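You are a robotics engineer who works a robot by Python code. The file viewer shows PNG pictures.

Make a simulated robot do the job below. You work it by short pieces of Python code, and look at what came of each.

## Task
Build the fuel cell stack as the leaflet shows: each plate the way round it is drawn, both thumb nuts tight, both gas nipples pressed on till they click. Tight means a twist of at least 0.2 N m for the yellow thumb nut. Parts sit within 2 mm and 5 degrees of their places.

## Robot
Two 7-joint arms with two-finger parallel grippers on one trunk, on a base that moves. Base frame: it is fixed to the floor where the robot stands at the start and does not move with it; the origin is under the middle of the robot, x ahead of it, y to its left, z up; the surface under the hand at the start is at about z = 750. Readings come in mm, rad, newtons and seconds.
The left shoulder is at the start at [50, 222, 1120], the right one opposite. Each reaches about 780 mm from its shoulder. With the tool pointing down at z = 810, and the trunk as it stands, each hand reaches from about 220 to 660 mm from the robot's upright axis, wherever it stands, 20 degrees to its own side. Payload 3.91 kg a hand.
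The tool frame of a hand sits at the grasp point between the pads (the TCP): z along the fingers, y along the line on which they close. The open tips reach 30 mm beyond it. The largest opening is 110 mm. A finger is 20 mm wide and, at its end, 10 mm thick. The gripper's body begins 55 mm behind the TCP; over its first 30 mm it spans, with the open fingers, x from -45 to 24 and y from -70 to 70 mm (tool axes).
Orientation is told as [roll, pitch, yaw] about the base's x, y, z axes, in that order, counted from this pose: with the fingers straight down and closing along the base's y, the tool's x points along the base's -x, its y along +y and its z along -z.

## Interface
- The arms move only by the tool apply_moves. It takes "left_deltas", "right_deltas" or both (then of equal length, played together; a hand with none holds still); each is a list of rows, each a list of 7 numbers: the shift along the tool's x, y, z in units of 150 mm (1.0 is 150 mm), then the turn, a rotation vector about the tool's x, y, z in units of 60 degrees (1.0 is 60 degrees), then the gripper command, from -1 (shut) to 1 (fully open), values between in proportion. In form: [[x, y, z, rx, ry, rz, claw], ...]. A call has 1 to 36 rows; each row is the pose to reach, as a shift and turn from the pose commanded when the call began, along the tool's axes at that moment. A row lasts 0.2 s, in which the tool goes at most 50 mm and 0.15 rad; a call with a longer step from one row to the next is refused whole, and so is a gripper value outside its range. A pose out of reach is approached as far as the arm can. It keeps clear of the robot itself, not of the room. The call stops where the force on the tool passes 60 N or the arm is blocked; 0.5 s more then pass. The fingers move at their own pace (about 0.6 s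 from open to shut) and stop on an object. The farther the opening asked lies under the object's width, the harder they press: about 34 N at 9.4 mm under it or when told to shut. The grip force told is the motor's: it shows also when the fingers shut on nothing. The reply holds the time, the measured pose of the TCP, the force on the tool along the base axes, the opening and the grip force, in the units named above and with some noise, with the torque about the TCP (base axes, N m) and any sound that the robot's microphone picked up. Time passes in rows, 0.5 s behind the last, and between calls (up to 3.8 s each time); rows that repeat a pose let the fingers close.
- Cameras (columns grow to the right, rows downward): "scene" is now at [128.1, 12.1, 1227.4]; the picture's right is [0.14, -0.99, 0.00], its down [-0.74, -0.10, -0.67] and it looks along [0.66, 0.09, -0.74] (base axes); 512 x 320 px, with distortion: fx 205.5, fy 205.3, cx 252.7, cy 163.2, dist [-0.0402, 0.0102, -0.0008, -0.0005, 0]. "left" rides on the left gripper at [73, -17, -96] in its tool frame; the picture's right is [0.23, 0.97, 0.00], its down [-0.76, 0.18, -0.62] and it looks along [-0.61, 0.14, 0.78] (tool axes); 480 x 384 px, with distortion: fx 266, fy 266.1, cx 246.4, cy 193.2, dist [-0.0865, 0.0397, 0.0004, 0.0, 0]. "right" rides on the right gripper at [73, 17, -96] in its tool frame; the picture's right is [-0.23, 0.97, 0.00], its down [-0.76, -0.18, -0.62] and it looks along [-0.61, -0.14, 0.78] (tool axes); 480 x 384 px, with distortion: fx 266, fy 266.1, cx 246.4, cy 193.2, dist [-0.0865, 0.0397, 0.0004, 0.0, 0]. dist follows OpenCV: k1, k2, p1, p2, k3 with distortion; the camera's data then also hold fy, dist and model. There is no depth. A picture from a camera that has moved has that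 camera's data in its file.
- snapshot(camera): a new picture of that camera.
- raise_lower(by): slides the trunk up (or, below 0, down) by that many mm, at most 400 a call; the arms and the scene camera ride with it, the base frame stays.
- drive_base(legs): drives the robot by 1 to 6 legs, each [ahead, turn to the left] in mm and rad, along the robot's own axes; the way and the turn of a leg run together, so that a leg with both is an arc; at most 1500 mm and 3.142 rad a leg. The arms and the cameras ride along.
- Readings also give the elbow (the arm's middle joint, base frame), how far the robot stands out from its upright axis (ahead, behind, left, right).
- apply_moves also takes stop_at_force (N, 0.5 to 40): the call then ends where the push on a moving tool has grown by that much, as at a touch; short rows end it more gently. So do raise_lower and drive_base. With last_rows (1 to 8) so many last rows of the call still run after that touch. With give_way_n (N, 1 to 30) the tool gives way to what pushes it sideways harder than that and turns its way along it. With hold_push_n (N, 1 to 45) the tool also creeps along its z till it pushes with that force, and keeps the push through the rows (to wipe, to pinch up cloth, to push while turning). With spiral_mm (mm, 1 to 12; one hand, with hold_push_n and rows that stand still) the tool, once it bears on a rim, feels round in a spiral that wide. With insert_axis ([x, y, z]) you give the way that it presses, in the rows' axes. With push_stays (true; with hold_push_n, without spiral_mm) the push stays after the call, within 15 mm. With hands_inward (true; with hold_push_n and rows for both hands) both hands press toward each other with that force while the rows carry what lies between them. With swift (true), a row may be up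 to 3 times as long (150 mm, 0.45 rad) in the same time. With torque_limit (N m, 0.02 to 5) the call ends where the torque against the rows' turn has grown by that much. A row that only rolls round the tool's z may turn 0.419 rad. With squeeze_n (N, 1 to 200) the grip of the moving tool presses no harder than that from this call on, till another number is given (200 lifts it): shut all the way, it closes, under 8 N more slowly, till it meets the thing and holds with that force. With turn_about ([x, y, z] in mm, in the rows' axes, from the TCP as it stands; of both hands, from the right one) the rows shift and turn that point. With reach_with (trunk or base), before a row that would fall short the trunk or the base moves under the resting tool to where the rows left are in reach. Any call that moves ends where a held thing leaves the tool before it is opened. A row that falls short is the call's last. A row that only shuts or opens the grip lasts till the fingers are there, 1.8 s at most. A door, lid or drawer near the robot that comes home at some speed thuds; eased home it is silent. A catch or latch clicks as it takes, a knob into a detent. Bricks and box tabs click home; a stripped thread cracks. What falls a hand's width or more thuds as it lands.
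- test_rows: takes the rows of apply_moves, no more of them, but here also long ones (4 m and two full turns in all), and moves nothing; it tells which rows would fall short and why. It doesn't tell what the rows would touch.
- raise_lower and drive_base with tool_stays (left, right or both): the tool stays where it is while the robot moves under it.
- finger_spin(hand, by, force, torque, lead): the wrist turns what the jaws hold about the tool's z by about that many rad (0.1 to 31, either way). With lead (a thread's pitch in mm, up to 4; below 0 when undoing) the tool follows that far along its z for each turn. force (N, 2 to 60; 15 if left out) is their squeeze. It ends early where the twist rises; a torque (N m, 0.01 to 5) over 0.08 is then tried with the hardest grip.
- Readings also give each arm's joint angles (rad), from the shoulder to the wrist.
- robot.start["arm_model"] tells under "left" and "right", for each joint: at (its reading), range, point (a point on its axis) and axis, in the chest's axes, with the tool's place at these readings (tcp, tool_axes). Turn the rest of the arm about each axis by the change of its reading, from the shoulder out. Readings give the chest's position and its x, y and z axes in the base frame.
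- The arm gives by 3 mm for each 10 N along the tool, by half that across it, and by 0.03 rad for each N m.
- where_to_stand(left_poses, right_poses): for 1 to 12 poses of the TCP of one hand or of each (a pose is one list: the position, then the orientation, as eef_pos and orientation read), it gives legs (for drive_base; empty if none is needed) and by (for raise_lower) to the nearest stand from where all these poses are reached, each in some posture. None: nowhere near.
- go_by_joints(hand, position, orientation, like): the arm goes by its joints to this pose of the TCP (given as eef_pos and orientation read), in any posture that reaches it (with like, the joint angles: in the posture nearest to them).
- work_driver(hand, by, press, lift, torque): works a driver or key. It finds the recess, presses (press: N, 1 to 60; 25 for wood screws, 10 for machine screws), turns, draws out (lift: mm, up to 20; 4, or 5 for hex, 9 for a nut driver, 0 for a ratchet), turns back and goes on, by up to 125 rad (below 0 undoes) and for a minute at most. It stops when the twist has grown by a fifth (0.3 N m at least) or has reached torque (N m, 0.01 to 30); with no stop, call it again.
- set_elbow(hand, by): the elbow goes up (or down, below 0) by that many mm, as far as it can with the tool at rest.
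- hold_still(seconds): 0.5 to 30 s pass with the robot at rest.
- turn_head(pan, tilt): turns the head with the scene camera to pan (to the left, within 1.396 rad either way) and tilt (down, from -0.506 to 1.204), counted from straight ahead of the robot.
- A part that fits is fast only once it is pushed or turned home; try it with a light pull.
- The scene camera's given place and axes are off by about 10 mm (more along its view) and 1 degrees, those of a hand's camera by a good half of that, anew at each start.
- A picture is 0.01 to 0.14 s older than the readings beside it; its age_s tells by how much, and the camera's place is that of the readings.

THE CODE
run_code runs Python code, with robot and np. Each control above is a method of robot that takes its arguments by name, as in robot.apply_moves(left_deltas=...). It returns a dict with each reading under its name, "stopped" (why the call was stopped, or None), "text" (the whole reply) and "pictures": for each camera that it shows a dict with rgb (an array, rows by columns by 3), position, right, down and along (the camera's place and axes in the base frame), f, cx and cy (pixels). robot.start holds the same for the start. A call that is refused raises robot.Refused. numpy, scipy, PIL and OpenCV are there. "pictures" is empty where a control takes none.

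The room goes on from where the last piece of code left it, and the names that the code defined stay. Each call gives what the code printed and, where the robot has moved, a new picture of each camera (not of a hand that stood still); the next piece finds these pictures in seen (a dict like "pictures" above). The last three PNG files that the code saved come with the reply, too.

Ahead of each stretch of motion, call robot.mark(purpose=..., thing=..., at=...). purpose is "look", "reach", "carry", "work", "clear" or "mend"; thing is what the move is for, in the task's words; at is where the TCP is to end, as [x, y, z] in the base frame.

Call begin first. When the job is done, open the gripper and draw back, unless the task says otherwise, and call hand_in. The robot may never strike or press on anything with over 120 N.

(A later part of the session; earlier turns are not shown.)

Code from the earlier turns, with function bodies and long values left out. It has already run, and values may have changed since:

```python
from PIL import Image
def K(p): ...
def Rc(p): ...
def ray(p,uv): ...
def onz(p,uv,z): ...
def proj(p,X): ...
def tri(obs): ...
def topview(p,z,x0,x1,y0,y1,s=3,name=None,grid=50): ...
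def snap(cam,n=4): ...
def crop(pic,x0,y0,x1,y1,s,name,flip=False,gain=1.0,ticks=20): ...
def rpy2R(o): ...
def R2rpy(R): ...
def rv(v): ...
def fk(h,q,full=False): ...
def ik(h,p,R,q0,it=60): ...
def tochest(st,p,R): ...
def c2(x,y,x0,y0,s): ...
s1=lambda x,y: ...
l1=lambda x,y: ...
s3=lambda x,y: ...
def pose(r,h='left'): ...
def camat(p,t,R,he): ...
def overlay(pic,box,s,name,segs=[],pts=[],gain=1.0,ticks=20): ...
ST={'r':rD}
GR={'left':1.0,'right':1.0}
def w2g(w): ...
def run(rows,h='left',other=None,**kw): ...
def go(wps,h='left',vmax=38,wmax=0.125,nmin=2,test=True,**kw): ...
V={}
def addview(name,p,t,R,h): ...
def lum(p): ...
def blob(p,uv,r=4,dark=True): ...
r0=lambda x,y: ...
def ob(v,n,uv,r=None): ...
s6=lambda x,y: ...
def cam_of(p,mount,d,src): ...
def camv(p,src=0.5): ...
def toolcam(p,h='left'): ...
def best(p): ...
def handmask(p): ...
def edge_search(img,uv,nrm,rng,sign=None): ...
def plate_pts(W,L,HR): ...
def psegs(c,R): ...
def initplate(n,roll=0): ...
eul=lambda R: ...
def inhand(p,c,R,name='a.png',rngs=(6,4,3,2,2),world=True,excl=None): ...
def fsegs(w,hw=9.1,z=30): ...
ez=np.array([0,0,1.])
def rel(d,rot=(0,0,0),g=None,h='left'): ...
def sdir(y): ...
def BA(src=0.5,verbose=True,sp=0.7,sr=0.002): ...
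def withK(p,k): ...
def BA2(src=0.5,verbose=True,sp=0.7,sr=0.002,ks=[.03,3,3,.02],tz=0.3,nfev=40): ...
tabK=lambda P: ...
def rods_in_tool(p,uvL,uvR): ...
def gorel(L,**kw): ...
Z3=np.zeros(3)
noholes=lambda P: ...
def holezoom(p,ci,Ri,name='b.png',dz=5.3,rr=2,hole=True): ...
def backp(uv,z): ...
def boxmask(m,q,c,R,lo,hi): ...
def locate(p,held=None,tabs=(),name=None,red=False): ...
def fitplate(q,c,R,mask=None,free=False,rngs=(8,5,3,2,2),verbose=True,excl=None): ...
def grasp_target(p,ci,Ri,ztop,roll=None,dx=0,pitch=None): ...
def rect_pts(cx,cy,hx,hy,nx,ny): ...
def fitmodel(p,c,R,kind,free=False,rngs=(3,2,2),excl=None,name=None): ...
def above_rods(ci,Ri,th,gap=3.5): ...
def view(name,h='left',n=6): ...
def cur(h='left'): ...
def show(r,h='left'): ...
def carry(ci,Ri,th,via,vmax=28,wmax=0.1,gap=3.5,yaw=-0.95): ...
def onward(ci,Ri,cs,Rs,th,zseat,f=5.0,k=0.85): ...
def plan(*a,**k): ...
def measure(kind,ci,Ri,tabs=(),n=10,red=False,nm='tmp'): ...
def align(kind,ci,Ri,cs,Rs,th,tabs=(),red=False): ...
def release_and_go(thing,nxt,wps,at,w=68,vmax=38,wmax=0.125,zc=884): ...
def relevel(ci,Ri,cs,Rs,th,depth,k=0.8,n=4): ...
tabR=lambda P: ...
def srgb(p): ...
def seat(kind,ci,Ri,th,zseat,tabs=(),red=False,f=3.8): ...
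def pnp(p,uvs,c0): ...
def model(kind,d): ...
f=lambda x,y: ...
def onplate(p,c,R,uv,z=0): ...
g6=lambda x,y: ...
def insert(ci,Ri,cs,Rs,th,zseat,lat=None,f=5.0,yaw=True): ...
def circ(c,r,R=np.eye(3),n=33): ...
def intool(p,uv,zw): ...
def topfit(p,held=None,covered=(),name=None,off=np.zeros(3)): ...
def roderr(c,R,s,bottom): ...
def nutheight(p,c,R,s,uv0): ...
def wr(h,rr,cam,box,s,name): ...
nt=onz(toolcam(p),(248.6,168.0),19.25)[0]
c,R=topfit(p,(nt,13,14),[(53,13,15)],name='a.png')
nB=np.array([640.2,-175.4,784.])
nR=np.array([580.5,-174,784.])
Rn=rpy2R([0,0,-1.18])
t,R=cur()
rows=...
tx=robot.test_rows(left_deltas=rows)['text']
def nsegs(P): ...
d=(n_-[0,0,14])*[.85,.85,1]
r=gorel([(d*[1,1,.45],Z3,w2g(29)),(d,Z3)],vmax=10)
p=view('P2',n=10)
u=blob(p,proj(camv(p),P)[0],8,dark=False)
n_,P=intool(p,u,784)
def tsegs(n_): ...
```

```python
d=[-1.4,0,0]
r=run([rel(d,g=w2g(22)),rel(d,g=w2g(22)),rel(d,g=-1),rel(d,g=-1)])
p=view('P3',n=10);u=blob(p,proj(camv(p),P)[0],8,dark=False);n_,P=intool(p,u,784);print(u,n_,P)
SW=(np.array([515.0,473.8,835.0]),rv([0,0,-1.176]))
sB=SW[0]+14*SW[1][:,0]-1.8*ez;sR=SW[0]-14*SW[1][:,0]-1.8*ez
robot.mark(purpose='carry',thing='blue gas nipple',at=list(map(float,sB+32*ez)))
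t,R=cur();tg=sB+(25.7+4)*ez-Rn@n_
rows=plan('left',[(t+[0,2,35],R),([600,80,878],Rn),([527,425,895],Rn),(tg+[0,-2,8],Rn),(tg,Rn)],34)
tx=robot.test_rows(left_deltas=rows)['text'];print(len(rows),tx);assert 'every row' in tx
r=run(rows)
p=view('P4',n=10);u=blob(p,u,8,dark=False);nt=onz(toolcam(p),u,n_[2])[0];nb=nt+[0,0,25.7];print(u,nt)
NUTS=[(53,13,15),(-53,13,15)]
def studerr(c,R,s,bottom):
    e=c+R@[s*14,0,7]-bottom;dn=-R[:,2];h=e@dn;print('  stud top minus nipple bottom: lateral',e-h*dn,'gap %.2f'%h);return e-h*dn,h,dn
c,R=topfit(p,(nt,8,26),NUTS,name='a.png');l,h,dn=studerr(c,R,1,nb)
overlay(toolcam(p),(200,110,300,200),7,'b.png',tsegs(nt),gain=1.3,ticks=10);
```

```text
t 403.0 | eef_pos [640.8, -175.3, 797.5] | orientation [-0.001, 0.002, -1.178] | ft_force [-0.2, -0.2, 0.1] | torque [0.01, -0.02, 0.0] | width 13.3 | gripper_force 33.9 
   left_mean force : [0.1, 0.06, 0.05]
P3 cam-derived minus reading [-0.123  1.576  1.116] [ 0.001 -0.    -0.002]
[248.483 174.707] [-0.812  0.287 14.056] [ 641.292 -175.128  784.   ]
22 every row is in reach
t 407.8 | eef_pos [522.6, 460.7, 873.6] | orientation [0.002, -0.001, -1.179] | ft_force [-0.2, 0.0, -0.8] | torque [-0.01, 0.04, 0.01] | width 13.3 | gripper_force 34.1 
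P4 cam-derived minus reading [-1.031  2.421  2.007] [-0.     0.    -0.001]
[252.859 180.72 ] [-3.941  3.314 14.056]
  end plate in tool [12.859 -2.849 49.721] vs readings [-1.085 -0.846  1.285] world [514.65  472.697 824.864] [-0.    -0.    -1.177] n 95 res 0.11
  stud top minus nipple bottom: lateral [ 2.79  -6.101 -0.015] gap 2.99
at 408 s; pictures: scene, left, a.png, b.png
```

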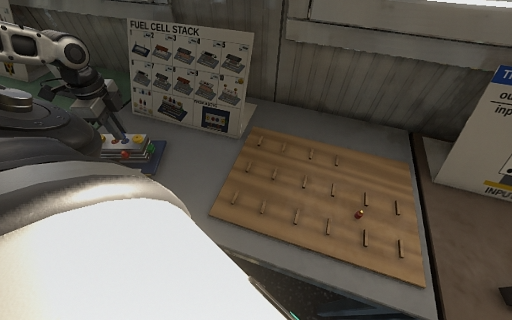

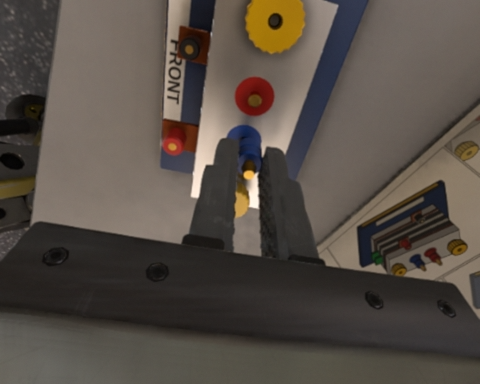

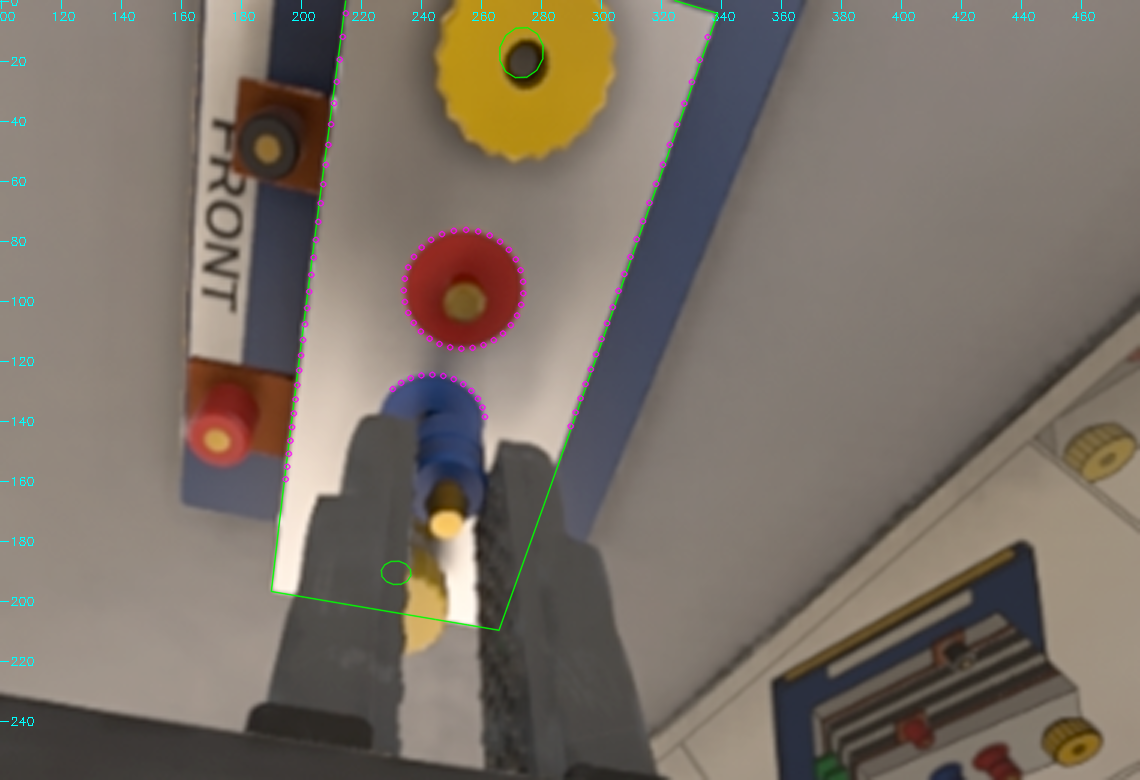

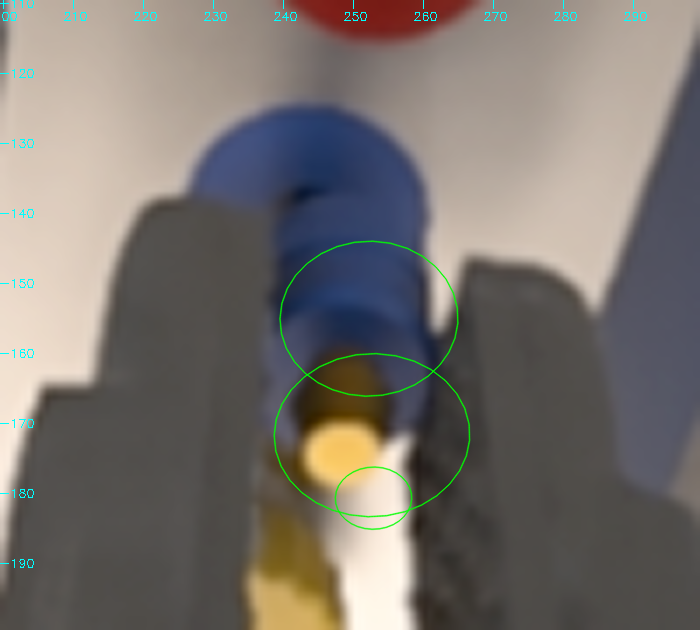

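```python
nt=onz(toolcam(p),(248.4,174.6),14.06)[0];nb=nt+[0.3,0,25.7];print(nt)
c,R=topfit(p,(nt,8,26),NUTS);l,h,dn=studerr(c,R,1,nb)
r=run([rel(0.5*l),rel(0.8*l+dn*0.8)])
p=view('P5',n=10);c,R=topfit(p,(nt,8,26),NUTS);l,h,dn=studerr(c,R,1,nb)
def tsegs(n_): return [circ(n_,2.8),circ(n_+[0,0,8],7),circ(n_+[0,0,25.7],7)]
Image.fromarray(np.hstack([overlay(toolcam(x),(205,115,295,195),7,None,tsegs(nt),gain=1.5,ticks=10) for x in (V['P3'],p)])).save('a.png')
```

```text
[-0.76   0.232 14.06 ]
  end plate in tool [12.866 -2.841 49.707] vs readings [-1.079 -0.838  1.272] world [514.655 472.706 824.878] [-0.     0.    -1.176] n 93 res 0.11
  stud top minus nipple bottom: lateral [-0.685 -3.005 -0.005] gap 2.97
t 408.5 | eef_pos [520.8, 460.8, 875.2] | orientation [0.002, 0.001, -1.179] | ft_force [0.1, 0.2, -0.1] | torque [-0.01, -0.03, -0.02] | width 13.3 | gripper_force 34.0 
P5 cam-derived minus reading [-0.841  1.196  0.76 ] [-0.003  0.001 -0.001]
  end plate in tool [14.062 -0.885 50.153] vs readings [ 0.348 -0.69   0.723] world [514.245 474.082 825.427] [-0.     0.    -1.177] n 94 res 0.13
  stud top minus nipple bottom: lateral [ 0.519 -1.067 -0.001] gap 3.40
at 409 s; pictures: scene, a.png
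```

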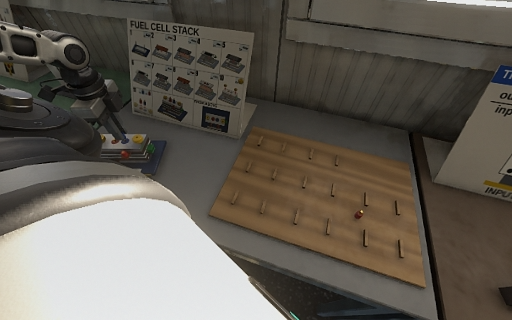

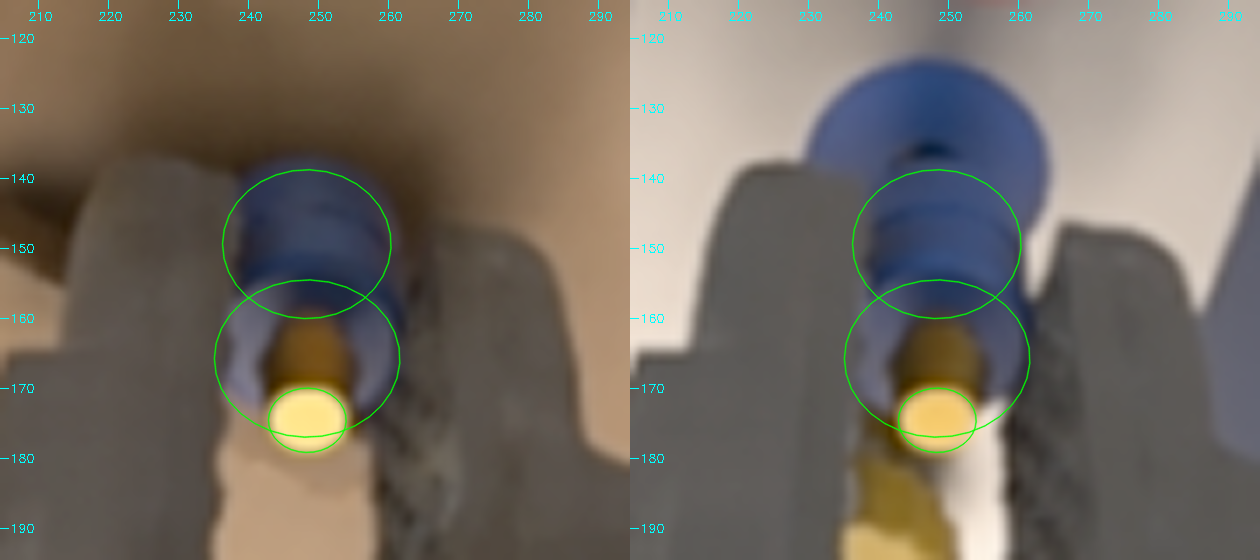

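```python
nb=np.array([0.05,0.2,39.75]);l,h,dn=studerr(c,R,1,nb)
r=run([rel(0.8*l+dn*z) for z in np.arange(0.3,h+9,1.0)],stop_at_force=4)
p=view('P6',n=10);c,R=topfit(p,(nt,8,26),NUTS);l,h,dn=studerr(c,R,1,nb)
overlay(toolcam(p),(205,115,295,195),7,'a.png',tsegs(nt),gain=1.5,ticks=10);
```

```text
stud top minus nipple bottom: lateral [ 0.009 -1.034 -0.001] gap 3.41
t 411.8 | eef_pos [518.8, 459.5, 863.7] | orientation [0.002, 0.001, -1.179] | ft_force [0.5, -0.6, 0.7] | torque [0.02, 0.05, -0.02] | width 13.3 | gripper_force 33.5 | STOP stopped in row 13 (left hand): the force on the tool changed by as much as was asked; the commanded pose now lies on the row's line, as far along as the tool got
   heard : snap
P6 cam-derived minus reading [1.138 1.772 1.525] [-0.003  0.002 -0.001]
  end plate in tool [14.052  0.063 39.667] vs readings [-0.209 -1.094  1.351] world [514.084 473.413 824.799] [-0.    -0.    -1.176] n 85 res 0.16
  stud top minus nipple bottom: lateral [ 0.002 -0.083 -0.   ] gap -7.09
at 412 s; pictures: scene, left, a.png
```

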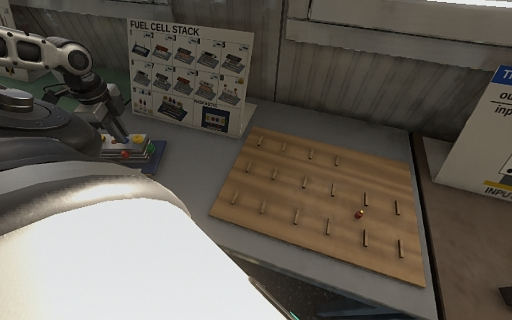

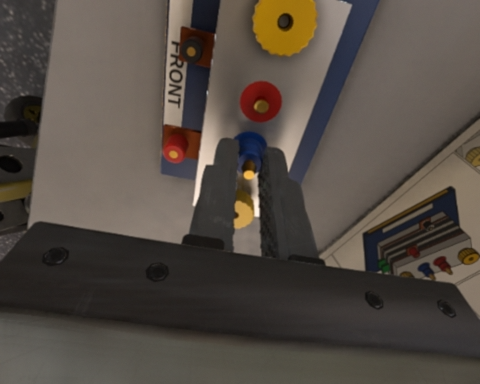

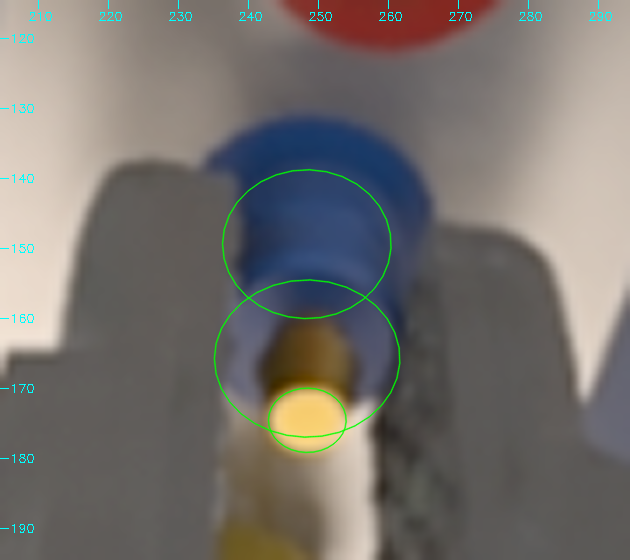

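```python
robot.mark(purpose='work',thing='blue gas nipple',at=list(map(float,cur()[0])))
r=run([rel(dn*z) for z in (1.2,2.4,3.4,4.2,5)],stop_at_force=11)
p=view('P7',n=10);c,R=topfit(p,(nt,8,26),NUTS);l,h,dn=studerr(c,R,1,nb)
r=run([rel(-dn*z) for z in (0.4,0.8,1.2,1.2,1.2)])
p=view('P8',n=10);c,R=topfit(p,(nt,8,26),NUTS);l,h,dn=studerr(c,R,1,nb)
overlay(toolcam(p),(205,115,295,195),7,'a.png',tsegs(nt),gain=1.5,ticks=10);
```

```text
t 413.5 | eef_pos [518.8, 459.5, 863.7] | orientation [0.002, 0.001, -1.179] | ft_force [0.1, -0.2, 1.6] | torque [0.04, 0.01, 0.01] | width 13.3 | gripper_force 33.8 | STOP stopped in row 5 (left hand): the force on the tool changed by as much as was asked; the commanded pose now lies on the row's line, as far along as the tool got
P7 cam-derived minus reading [1.098 1.796 1.537] [-0.003  0.002 -0.001]
  end plate in tool [14.057  0.065 39.658] vs readings [-0.185 -1.097  1.337] world [514.073 473.434 824.812] [-0.    -0.    -1.176] n 86 res 0.17
  stud top minus nipple bottom: lateral [ 0.008 -0.079 -0.   ] gap -7.09
t 414.6 | eef_pos [518.8, 459.4, 863.7] | orientation [0.005, 0.002, -1.18] | ft_force [1.9, 2.1, -3.8] | torque [0.08, -0.03, 0.0] | width 13.3 | gripper_force 34.3 
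   left_mean force : [0.54, 0.82, -0.76]
P8 cam-derived minus reading [1.071 1.854 1.567] [-0.003  0.003 -0.   ]
  end plate in tool [14.065  0.072 39.654] vs readings [-0.195 -1.036  1.298] world [514.134 473.452 824.848] [-0.     0.    -1.176] n 86 res 0.17
  stud top minus nipple bottom: lateral [ 0.015 -0.072 -0.   ] gap -7.11
at 415 s; pictures: scene, a.png
```

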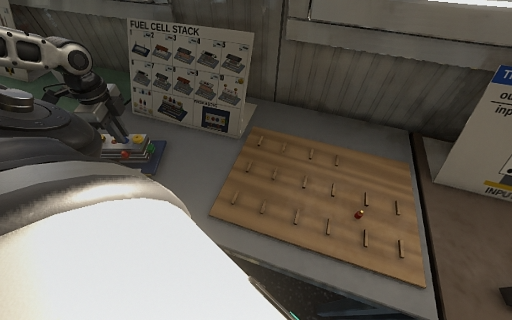

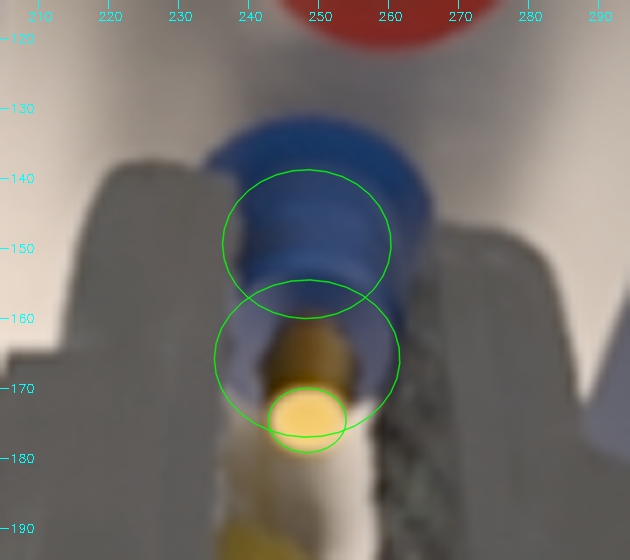

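```python
r=release_and_go('blue gas nipple','red gas nipple',[([570,80,882],Rn),([578,-150,850],Rn),([nR[0],nR[1],832],Rn)],[nR[0],nR[1],797.5],w=30,zc=898)
p=view('Q1',n=10);u=blob(p,proj(camv(p),nR)[0],7,dark=False);n_,P=intool(p,u,785);print(u,n_,P)
def tsegs(n_): return [circ(n_,2.8),circ(n_+[0,0,9],7),circ(n_+[0,0,26.7],7)]
overlay(toolcam(p),(200,90,300,180),7,'a.png',tsegs(n_),gain=1.3,ticks=10);
```

```text
19 every row is in reach
t 415.6 | eef_pos [518.8, 459.4, 863.8] | orientation [0.003, 0.0, -1.18] | ft_force [-0.6, 0.4, -1.0] | torque [0.01, 0.01, 0.02] | width 30.7 | gripper_force 0.1 
   left_mean force : [-0.17, 0.33, 0.03]
t 419.9 | eef_pos [579.4, -176.1, 836.5] | orientation [0.003, 0.002, -1.18] | ft_force [0.4, 0.7, 0.4] | torque [-0.01, -0.03, -0.03] | width 30.7 | gripper_force 0.0 
Q1 cam-derived minus reading [ 0.647  3.035 -1.607] [-0.001  0.003  0.001]
[251.853 140.38 ] [ 0.112  2.263 50.7  ] [ 581.79  -173.478  785.   ]
at 420 s; pictures: scene, left, a.png
```

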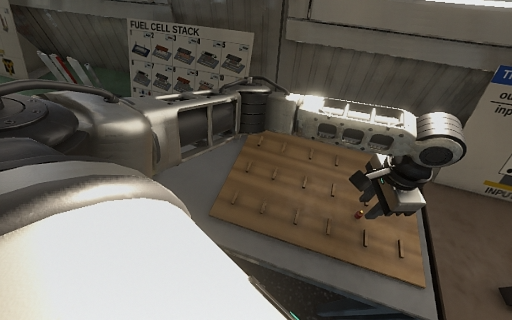

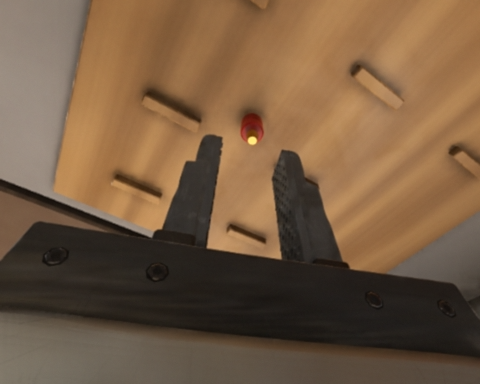

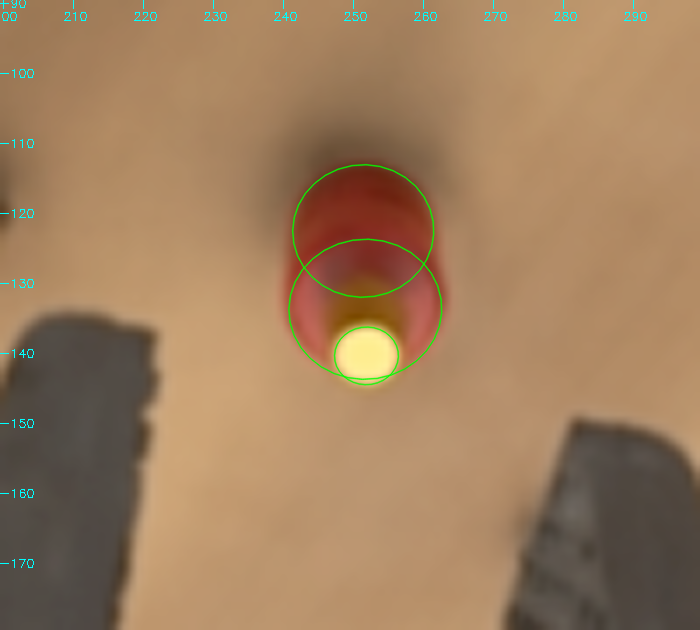

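```python
d=(n_-[0,0,13])*[.7,.7,1]
r=gorel([(d*[1,1,.45],Z3,w2g(27)),(d,Z3)],vmax=11)
p=view('Q2',n=10);u=blob(p,proj(camv(p),P)[0],8,dark=False);n_,P=intool(p,u,785);print(u,n_,P)
assert np.linalg.norm(n_-[0,0,13])<4
d=(n_-[0,0,13])*0.7
r=run([rel(d,g=w2g(21)),rel(d,g=w2g(21)),rel(d,g=-1),rel(d,g=-1)])
p=view('Q3',n=10);u=blob(p,proj(camv(p),P)[0],8,dark=False);n_,P=intool(p,u,785);print(u,n_,P)
assert 12<r['left_width']<15
nt=n_.copy();nb=nt+[0.2,0,26.7]
SW=(np.array([514.3,473.4,835.0]),rv([0,0,-1.176]));sR=SW[0]-14*SW[1][:,0]-1.8*ez
robot.mark(purpose='carry',thing='red gas nipple',at=list(map(float,sR+32*ez)))
t,R=cur();tg=sR+4*ez-Rn@nb
rows=plan('left',[(t+[0,2,35],R),([565,80,885],Rn),([515,400,907],Rn),(tg+[0,-2,27],Rn),(tg,Rn)],33)
tx=robot.test_rows(left_deltas=rows)['text'];print(len(rows),tx);assert 'every row' in tx
r=run(rows)
COV=NUTS+[(14,8,27)]
p=view('Q4',n=10);c,R=topfit(p,(nt,8,27),COV,name='a.png');l,h,dn=studerr(c,R,-1,nb)
Image.fromarray(np.hstack([overlay(toolcam(x),(205,115,295,195),7,None,tsegs(nt),gain=1.5,ticks=10) for x in (V['Q3'],p)])).save('b.png')
```

```text
t 421.2 | eef_pos [580.5, -173.5, 797.8] | orientation [0.003, 0.0, -1.18] | ft_force [0.8, -0.2, -0.4] | torque [-0.01, 0.01, -0.02] | width 27.3 | gripper_force 0.1 
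Q2 cam-derived minus reading [-1.034  1.007  1.309] [-0.     0.004 -0.001]
[250.064 176.456] [-1.273  1.211 13.455] [ 581.598 -173.701  785.   ]
t 422.4 | eef_pos [580.6, -174.6, 796.9] | orientation [0.003, 0.0, -1.18] | ft_force [0.4, 0.8, -0.3] | torque [0.03, 0.01, 0.0] | width 13.1 | gripper_force 34.4 
   left_mean force : [0.11, 0.02, 0.13]
Q3 cam-derived minus reading [0.204 1.271 2.144] [-0.001  0.003 -0.001]
[248.286 174.755] [-0.141  0.029 12.972] [ 580.797 -174.074  785.   ]
24 every row is in reach
t 427.7 | eef_pos [511.0, 486.1, 872.9] | orientation [-0.005, -0.003, -1.182] | ft_force [0.4, -0.1, -0.5] | torque [-0.04, -0.02, 0.01] | width 13.1 | gripper_force 34.2 
Q4 cam-derived minus reading [-0.852  2.436 -0.112] [-0.002  0.002  0.002]
  end plate in tool [-14.428  -1.322  48.24 ] vs readings [-0.511  0.134  1.485] world [514.627 473.193 824.667] [-0.    -0.001 -1.176] n 46 res 0.10
  stud top minus nipple bottom: lateral [-0.513 -1.467  0.01 ] gap 1.51
at 428 s; pictures: scene, left, a.png, b.png
```

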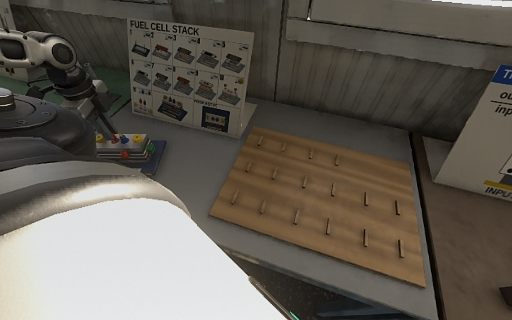

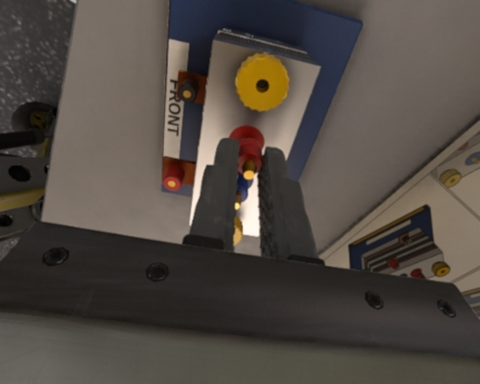

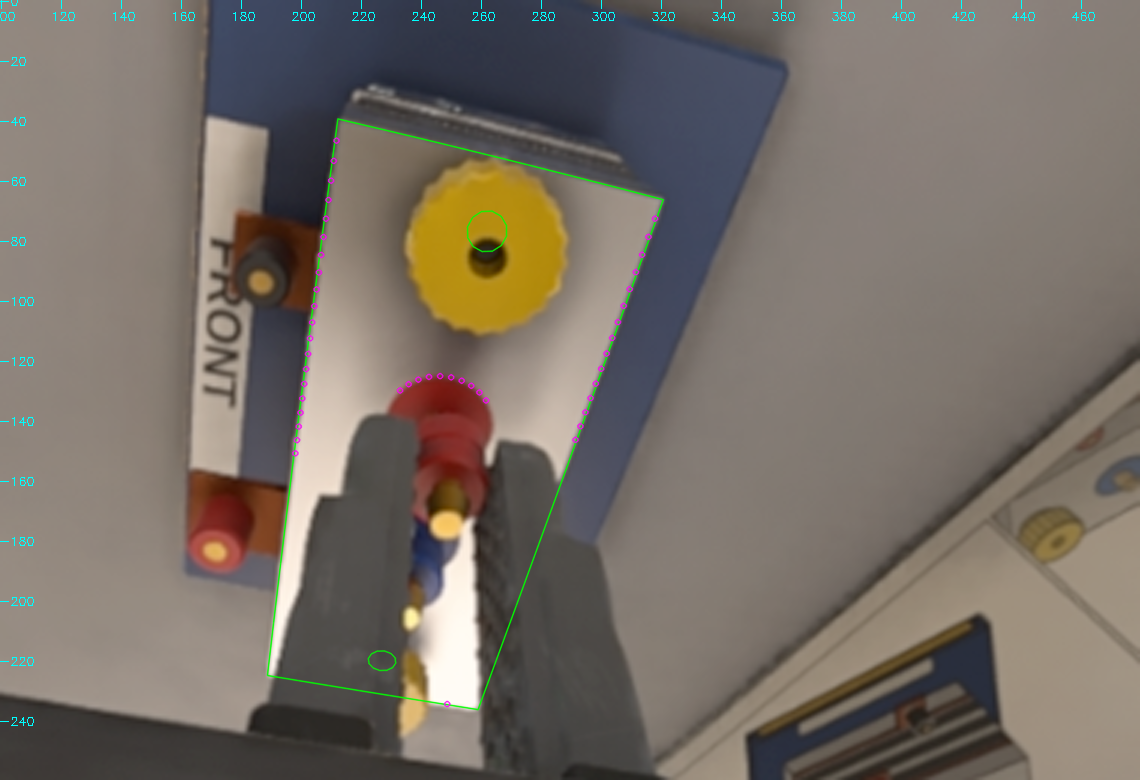

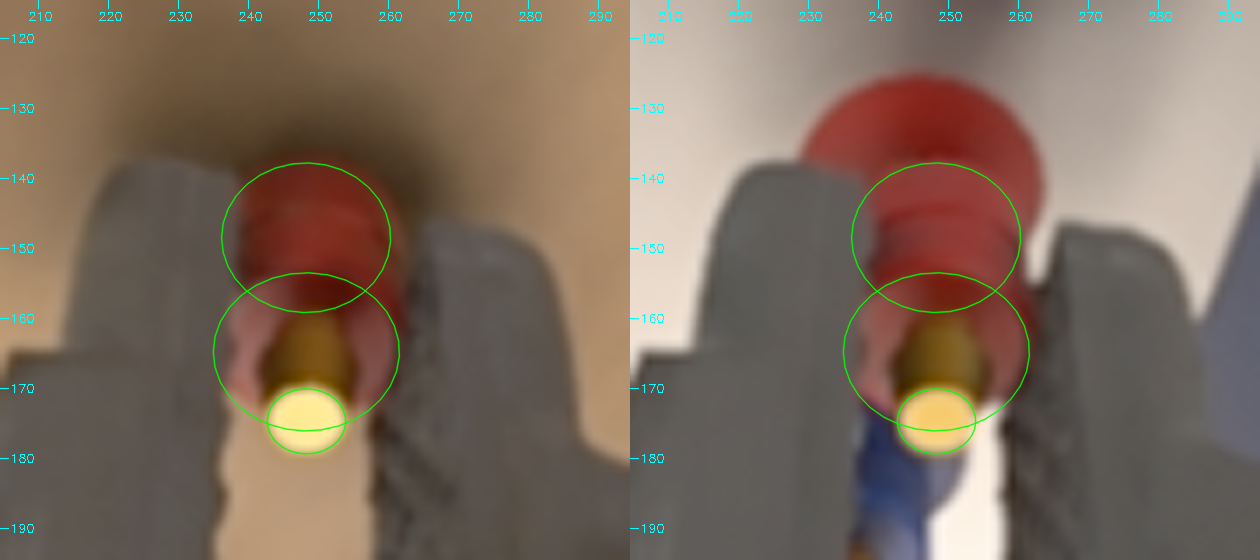

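```python
r=run([rel(0.8*l)]+[rel(0.8*l+dn*z) for z in np.arange(0.3,h+10,1.0)],stop_at_force=4)
p=view('Q5',n=10);c,R=topfit(p,(nt,8,27),COV);l,h,dn=studerr(c,R,-1,nb)
overlay(toolcam(p),(205,115,295,195),7,'a.png',tsegs(nt),gain=1.5,ticks=10);
```

```text
t 429.3 | eef_pos [510.8, 484.6, 872.7] | orientation [-0.005, -0.003, -1.182] | ft_force [-0.7, -1.3, -0.3] | torque [0.04, 0.0, 0.01] | width 13.1 | gripper_force 34.3 | STOP stopped in row 6 (left hand): the force on the tool changed by as much as was asked; the commanded pose now lies on the row's line, as far along as the tool got
Q5 cam-derived minus reading [-0.115  1.17   0.418] [-0.001  0.001  0.002]
  end plate in tool [-12.759  -0.635  48.283] vs readings [-0.849  0.19   1.482] world [514.807 472.902 824.67 ] [ 0.    -0.001 -1.179] n 50 res 0.11
  stud top minus nipple bottom: lateral [ 1.161 -0.75   0.001] gap 1.58
at 429 s; pictures: scene, a.png
```

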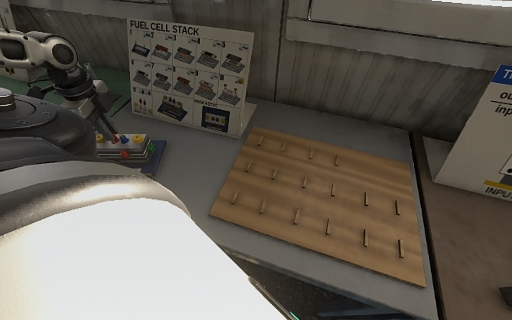

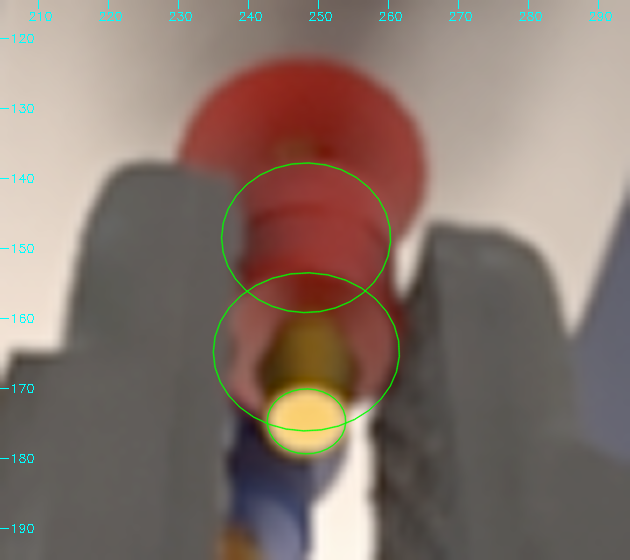

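```python
r=run([rel(l*k+dn*z) for k,z in ((.5,-.4),(.9,-.2),(1.0,0.5),(1.0,1.2))]+[rel(0.9*l+dn*z) for z in np.arange(2,12,1.0)],stop_at_force=4.5)
p=view('Q6',n=10);c,R=topfit(p,(nt,8,27),COV);l,h,dn=studerr(c,R,-1,nb)
overlay(toolcam(p),(205,115,295,195),7,'a.png',tsegs(nt),gain=1.5,ticks=10);
```

```text
t 432.4 | eef_pos [510.2, 485.7, 864.3] | orientation [-0.003, -0.003, -1.182] | ft_force [-0.4, 0.9, 0.1] | torque [0.06, -0.04, 0.0] | width 13.2 | gripper_force 34.2 | STOP stopped in row 13 (left hand): the force on the tool changed by as much as was asked; the commanded pose now lies on the row's line, as far along as the tool got
   heard : snap
Q6 cam-derived minus reading [-1.787  1.175  1.888] [-0.002  0.002  0.   ]
  end plate in tool [-14.755   0.224  40.335] vs readings [-1.274  0.23   1.194] world [515.008 472.526 824.96 ] [-0.    -0.    -1.177] n 32 res 0.06
  stud top minus nipple bottom: lateral [-0.816  0.131  0.002] gap -6.38
at 432 s; pictures: scene, left, a.png
```

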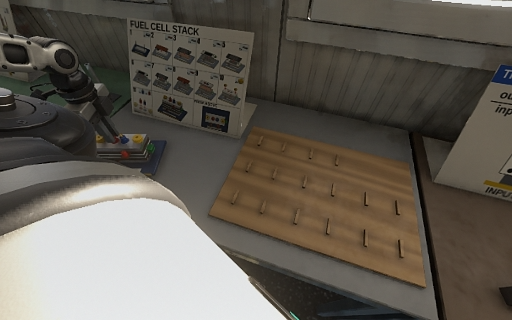

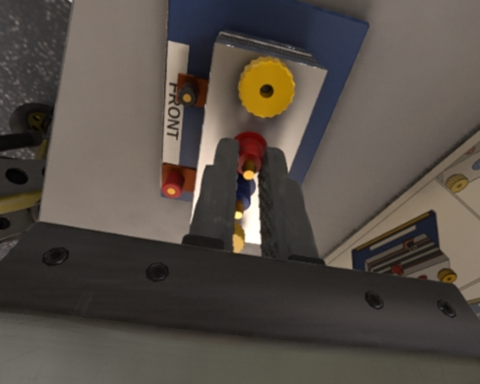

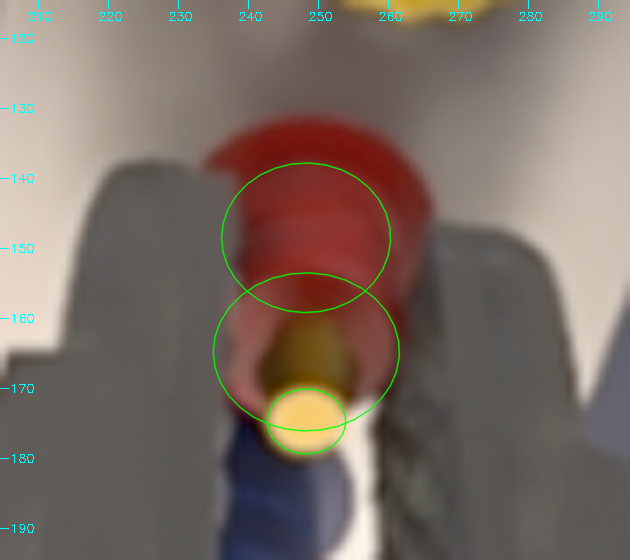

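```python
robot.mark(purpose='work',thing='red gas nipple',at=list(map(float,cur()[0])))
r=run([rel(dn*z) for z in (1.2,2.4,3.4,4.2,5)],stop_at_force=11)
p=view('Q7',n=10);c,R=topfit(p,(nt,8,27),COV);l,h,dn=studerr(c,R,-1,nb)
r=run([rel(-dn*z) for z in (0.5,1.0,1.3,1.3,1.3)])
p=view('Q8',n=10);c,R=topfit(p,(nt,8,27),COV);l,h,dn=studerr(c,R,-1,nb)
```

```text
t 433.6 | eef_pos [510.1, 485.7, 864.3] | orientation [-0.002, -0.003, -1.18] | ft_force [-1.6, 0.2, 8.7] | torque [0.03, 0.04, -0.01] | width 13.2 | gripper_force 33.9 
Q7 cam-derived minus reading [-1.743  1.235  1.923] [-0.002  0.002 -0.001]
  end plate in tool [-14.64    0.125  40.22 ] vs readings [-1.104  0.129  1.06 ] world [514.854 472.647 825.094] [-0.    -0.    -1.178] n 33 res 0.10
  stud top minus nipple bottom: lateral [-0.701  0.059  0.002] gap -6.50
t 434.7 | eef_pos [510.1, 485.7, 864.3] | orientation [-0.002, -0.003, -1.18] | ft_force [-1.3, 0.0, 6.9] | torque [0.01, -0.02, -0.02] | width 13.2 | gripper_force 34.4 
   left_mean force : [-0.58, -0.58, 6.89]
Q8 cam-derived minus reading [-1.703  1.199  1.911] [-0.002  0.002 -0.001]
  end plate in tool [-14.633   0.148  40.195] vs readings [-1.122  0.152  1.041] world [514.881 472.639 825.113] [-0.    -0.    -1.177] n 33 res 0.09
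  stud top minus nipple bottom: lateral [-0.694  0.062  0.002] gap -6.53
at 435 s; pictures: scene
```

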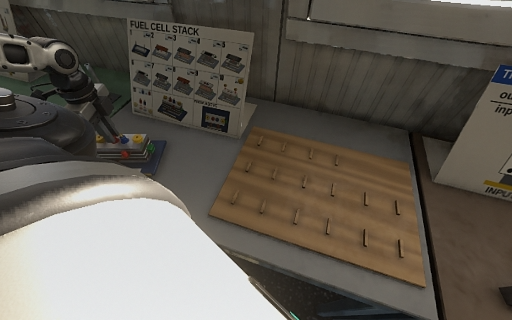

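```python
r=run([rel(-dn*z) for z in (2,3.5,4.4,5,5,5)])
p=view('Q9',n=10);c,R=topfit(p,(nt,8,27),COV);l,h,dn=studerr(c,R,-1,nb)
```

```text
t 436.0 | eef_pos [510.2, 485.7, 864.3] | orientation [-0.006, -0.003, -1.181] | ft_force [0.2, 1.4, -5.8] | torque [0.08, -0.08, -0.01] | width 13.2 | gripper_force 34.3 
   left_mean force : [-0.21, 0.96, -4.88]
Q9 cam-derived minus reading [-1.772  1.236  1.918] [-0.    -0.    -0.001]
  end plate in tool [-14.697   0.196  40.304] vs readings [-1.173  0.155  1.153] world [514.899 472.592 825.   ] [-0.    -0.    -1.177] n 33 res 0.11
  stud top minus nipple bottom: lateral [-0.758  0.1    0.002] gap -6.41
at 436 s; pictures: scene
```

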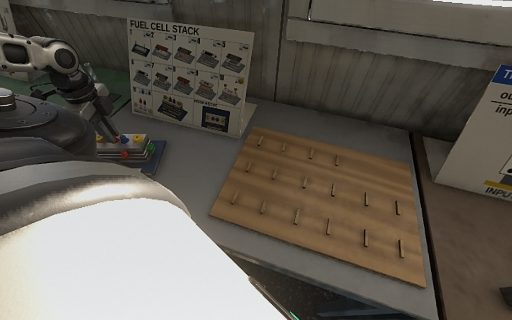

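```python
t,Rt=cur();tg=t+Rt@(c+R@[53.2,-0.1,0])+34*ez
robot.mark(purpose='clear',thing='red gas nipple',at=[float(t[0]),float(t[1]),893])
run([rel(dn*1.2,g=w2g(40))])
robot.mark(purpose='reach',thing='first thumb nut',at=list(map(float,tg)))
t,Rt=cur()
r=go([([t[0],t[1],888],Rn),([(t[0]+tg[0])/2,(t[1]+tg[1])/2,894],Rn),([tg[0],tg[1],884],Rn),(tg,Rn)],vmax=18)
p=view('K1',n=10);u=blob(p,proj(toolcam(p),[0,0,19])[0],9);n_,P=intool(p,u,841);print(u,n_,P)
overlay(toolcam(p),(190,110,310,210),6,'a.png',[circ(n_,12.4),circ(n_,3)],gain=1.3,ticks=10);
```

```text
t 436.9 | eef_pos [508.5, 483.9, 866.2] | orientation [-0.004, -0.003, -1.181] | ft_force [-0.6, -0.3, -0.3] | torque [0.02, -0.01, 0.01] | width 40.6 | gripper_force 0.0 
t 438.9 | eef_pos [535.5, 424.2, 858.9] | orientation [-0.006, -0.003, -1.181] | ft_force [-0.1, 0.3, -0.1] | torque [0.01, 0.0, -0.02] | width 40.6 | gripper_force 0.1 
K1 cam-derived minus reading [ 0.255  2.419 -0.233] [ 0.002  0.001 -0.001]
[245.143 169.889] [-0.76  -1.482 17.794] [534.461 424.07  841.   ]
at 439 s; pictures: scene, left, a.png
```

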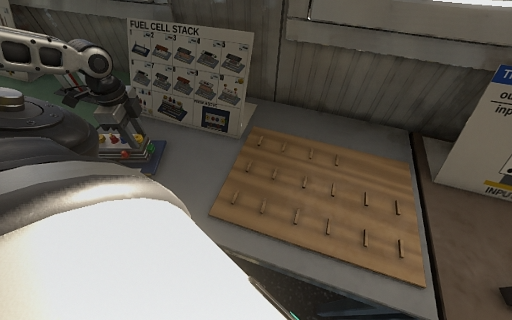

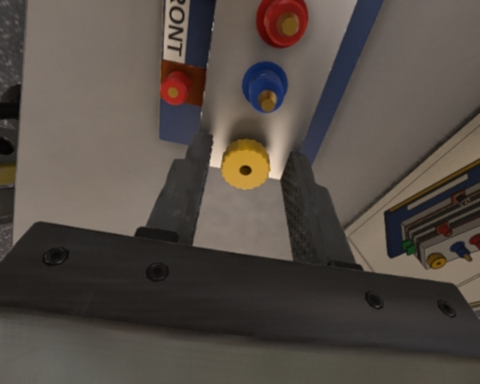

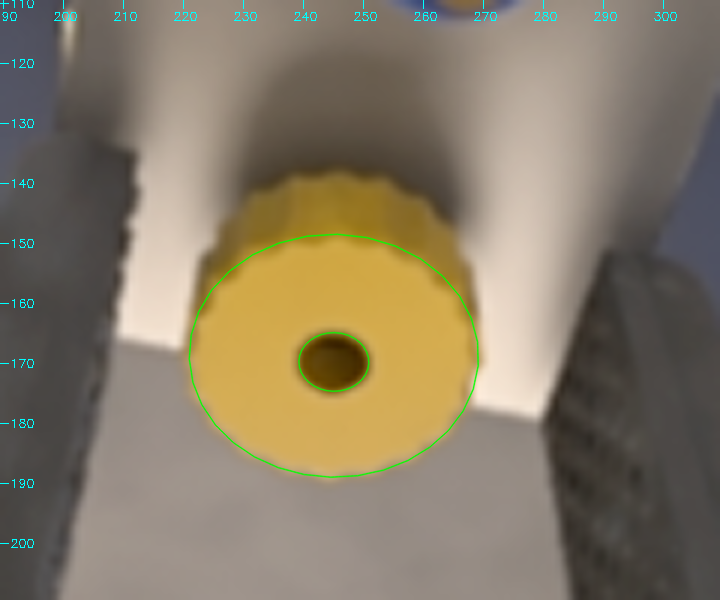

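```python
robot.mark(purpose='work',thing='first thumb nut',at=[534.5,424,859])
r=run([rel([-0.4,-1.1,0],g=w2g(32))]*2+[rel([-0.4,-1.1,0],g=-1)]*2)
print(r['text'] if isinstance(r,dict) else r)
```

```text
t 440.1 | eef_pos [535.0, 423.8, 858.0] | orientation [0.0, 0.001, -1.182] | ft_force [-2.2, 1.3, 0.8] | torque [-0.02, -0.02, 0.06] | width 24.2 | gripper_force 34.3 
   left_mean force : [-1.22, 0.52, -0.14]
time: 440.1
left_eef_pos: [535.0, 423.8, 858.0]
left_orientation: [0.0, 0.001, -1.182]
left_ft_force: [-2.2, 1.3, 0.8]
left_mean force: [-1.22, 0.52, -0.14]
left_torque: [-0.02, -0.02, 0.06]
left_width: 24.2
left_gripper_force: 34.3
left_joint angles: [0.983, 2.098, -1.506, 1.983, 1.669, -1.045, -0.988]
left_elbow: [283.7, 452.7, 1192.8]
right_eef_pos: [429.5, -408.1, 1000.7]
right_orientation: [0.004, 0.0, -0.696]
right_ft_force: [0.7, 0.0, 0.2]
right_mean force: [0.01, -0.15, 0.1]
right_torque: [-0.01, 0.04, 0.02]
right_width: 110.0
right_gripper_force: 0.1
right_joint angles: [1.812, 1.227, -1.574, 2.136, -1.381, 1.712, -1.847]
right_elbow: [185.1, -552.1, 1144.4]
left joints allow a turn about the tool's z of: [1.92, -4.014]
trunk travel left (down, up): [-358.0, 124.0]
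robot x, y, heading: [183.4, -31.7, -0.323]
stands out: [401.0, 293.0, 609.0, 558.0]
chest position: [184.9, -29.9, 1116.3]
chest axes: [[0.9477, -0.319, 0.0002], [0.319, 0.9477, -0.0001], [-0.0002, 0.0001, 1.0]]
head pan, tilt: [0.723, 0.92]
stops so far: 1
at 440 s; pictures: scene, left
```

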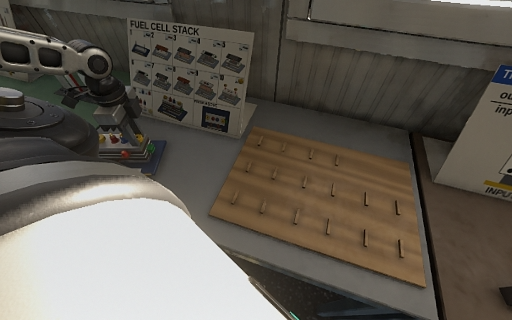

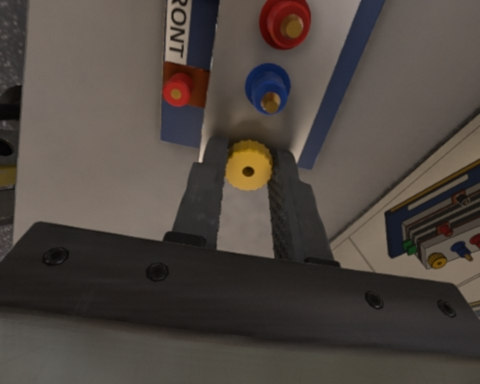

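```python
r=run([rel([0,0,0],[0,0,a]) for a in np.arange(1,21)*0.012],torque_limit=0.27)
print(r['stopped']); print(r['text'][:600])
```

```text
t 446.6 | eef_pos [534.9, 423.6, 859.0] | orientation [-0.003, -0.004, -1.41] | ft_force [-3.2, -1.9, -0.6] | torque [-0.04, -0.12, 0.18] | width 23.8 | gripper_force 34.1 
None
time: 446.6
left_eef_pos: [534.9, 423.6, 859.0]
left_orientation: [-0.003, -0.004, -1.41]
left_ft_force: [-3.2, -1.9, -0.6]
left_torque: [-0.04, -0.12, 0.18]
left_width: 23.8
left_gripper_force: 34.1
left_joint angles: [0.983, 2.094, -1.506, 1.979, 1.676, -1.047, -1.22]
left_elbow: [289.3, 453.0, 1189.4]
right_eef_pos: [430.6, -409.6, 999.8]
right_orientation: [0.004, 0.0, -0.696]
right_ft_force: [0.1, -1.7, -0.4]
right_torque: [0.02, 0.0, 0.01]
right_width: 110.0
right_gripper_force: 0.1
right_joint angles: [1.812, 1.227, -1.574, 2.136, -1.381, 1.712, -1.847]
right_elbow: [185.1, -552.1, 1144
at 447 s; pictures: scene, left
```

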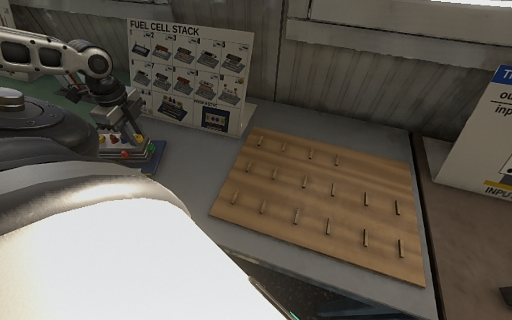

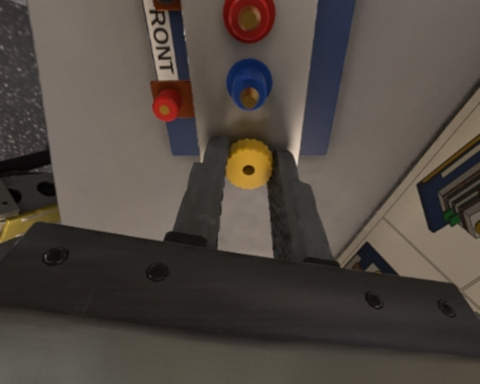

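```python
r=run([rel([0,0,0],[0,0,a]) for a in np.arange(1,16)*0.02],torque_limit=0.12)
print(r['stopped']); print(r['text'][:400])
```

```text
t 451.9 | eef_pos [534.9, 423.6, 858.9] | orientation [-0.002, -0.005, -1.717] | ft_force [-3.6, -2.0, -0.5] | torque [0.04, -0.02, 0.3] | width 23.9 | gripper_force 33.8 
None
time: 451.9
left_eef_pos: [534.9, 423.6, 858.9]
left_orientation: [-0.002, -0.005, -1.717]
left_ft_force: [-3.6, -2.0, -0.5]
left_torque: [0.04, -0.02, 0.3]
left_width: 23.9
left_gripper_force: 33.8
left_joint angles: [1.016, 2.094, -1.524, 1.981, 1.662, -1.065, -1.522]
left_elbow: [286.6, 451.9, 1189.9]
right_eef_pos: [430.6, -409.5, 999.9]
right_orientation: [0.004, 0.0, -0.696]
right_ft_force:
at 452 s; pictures: scene, left
```

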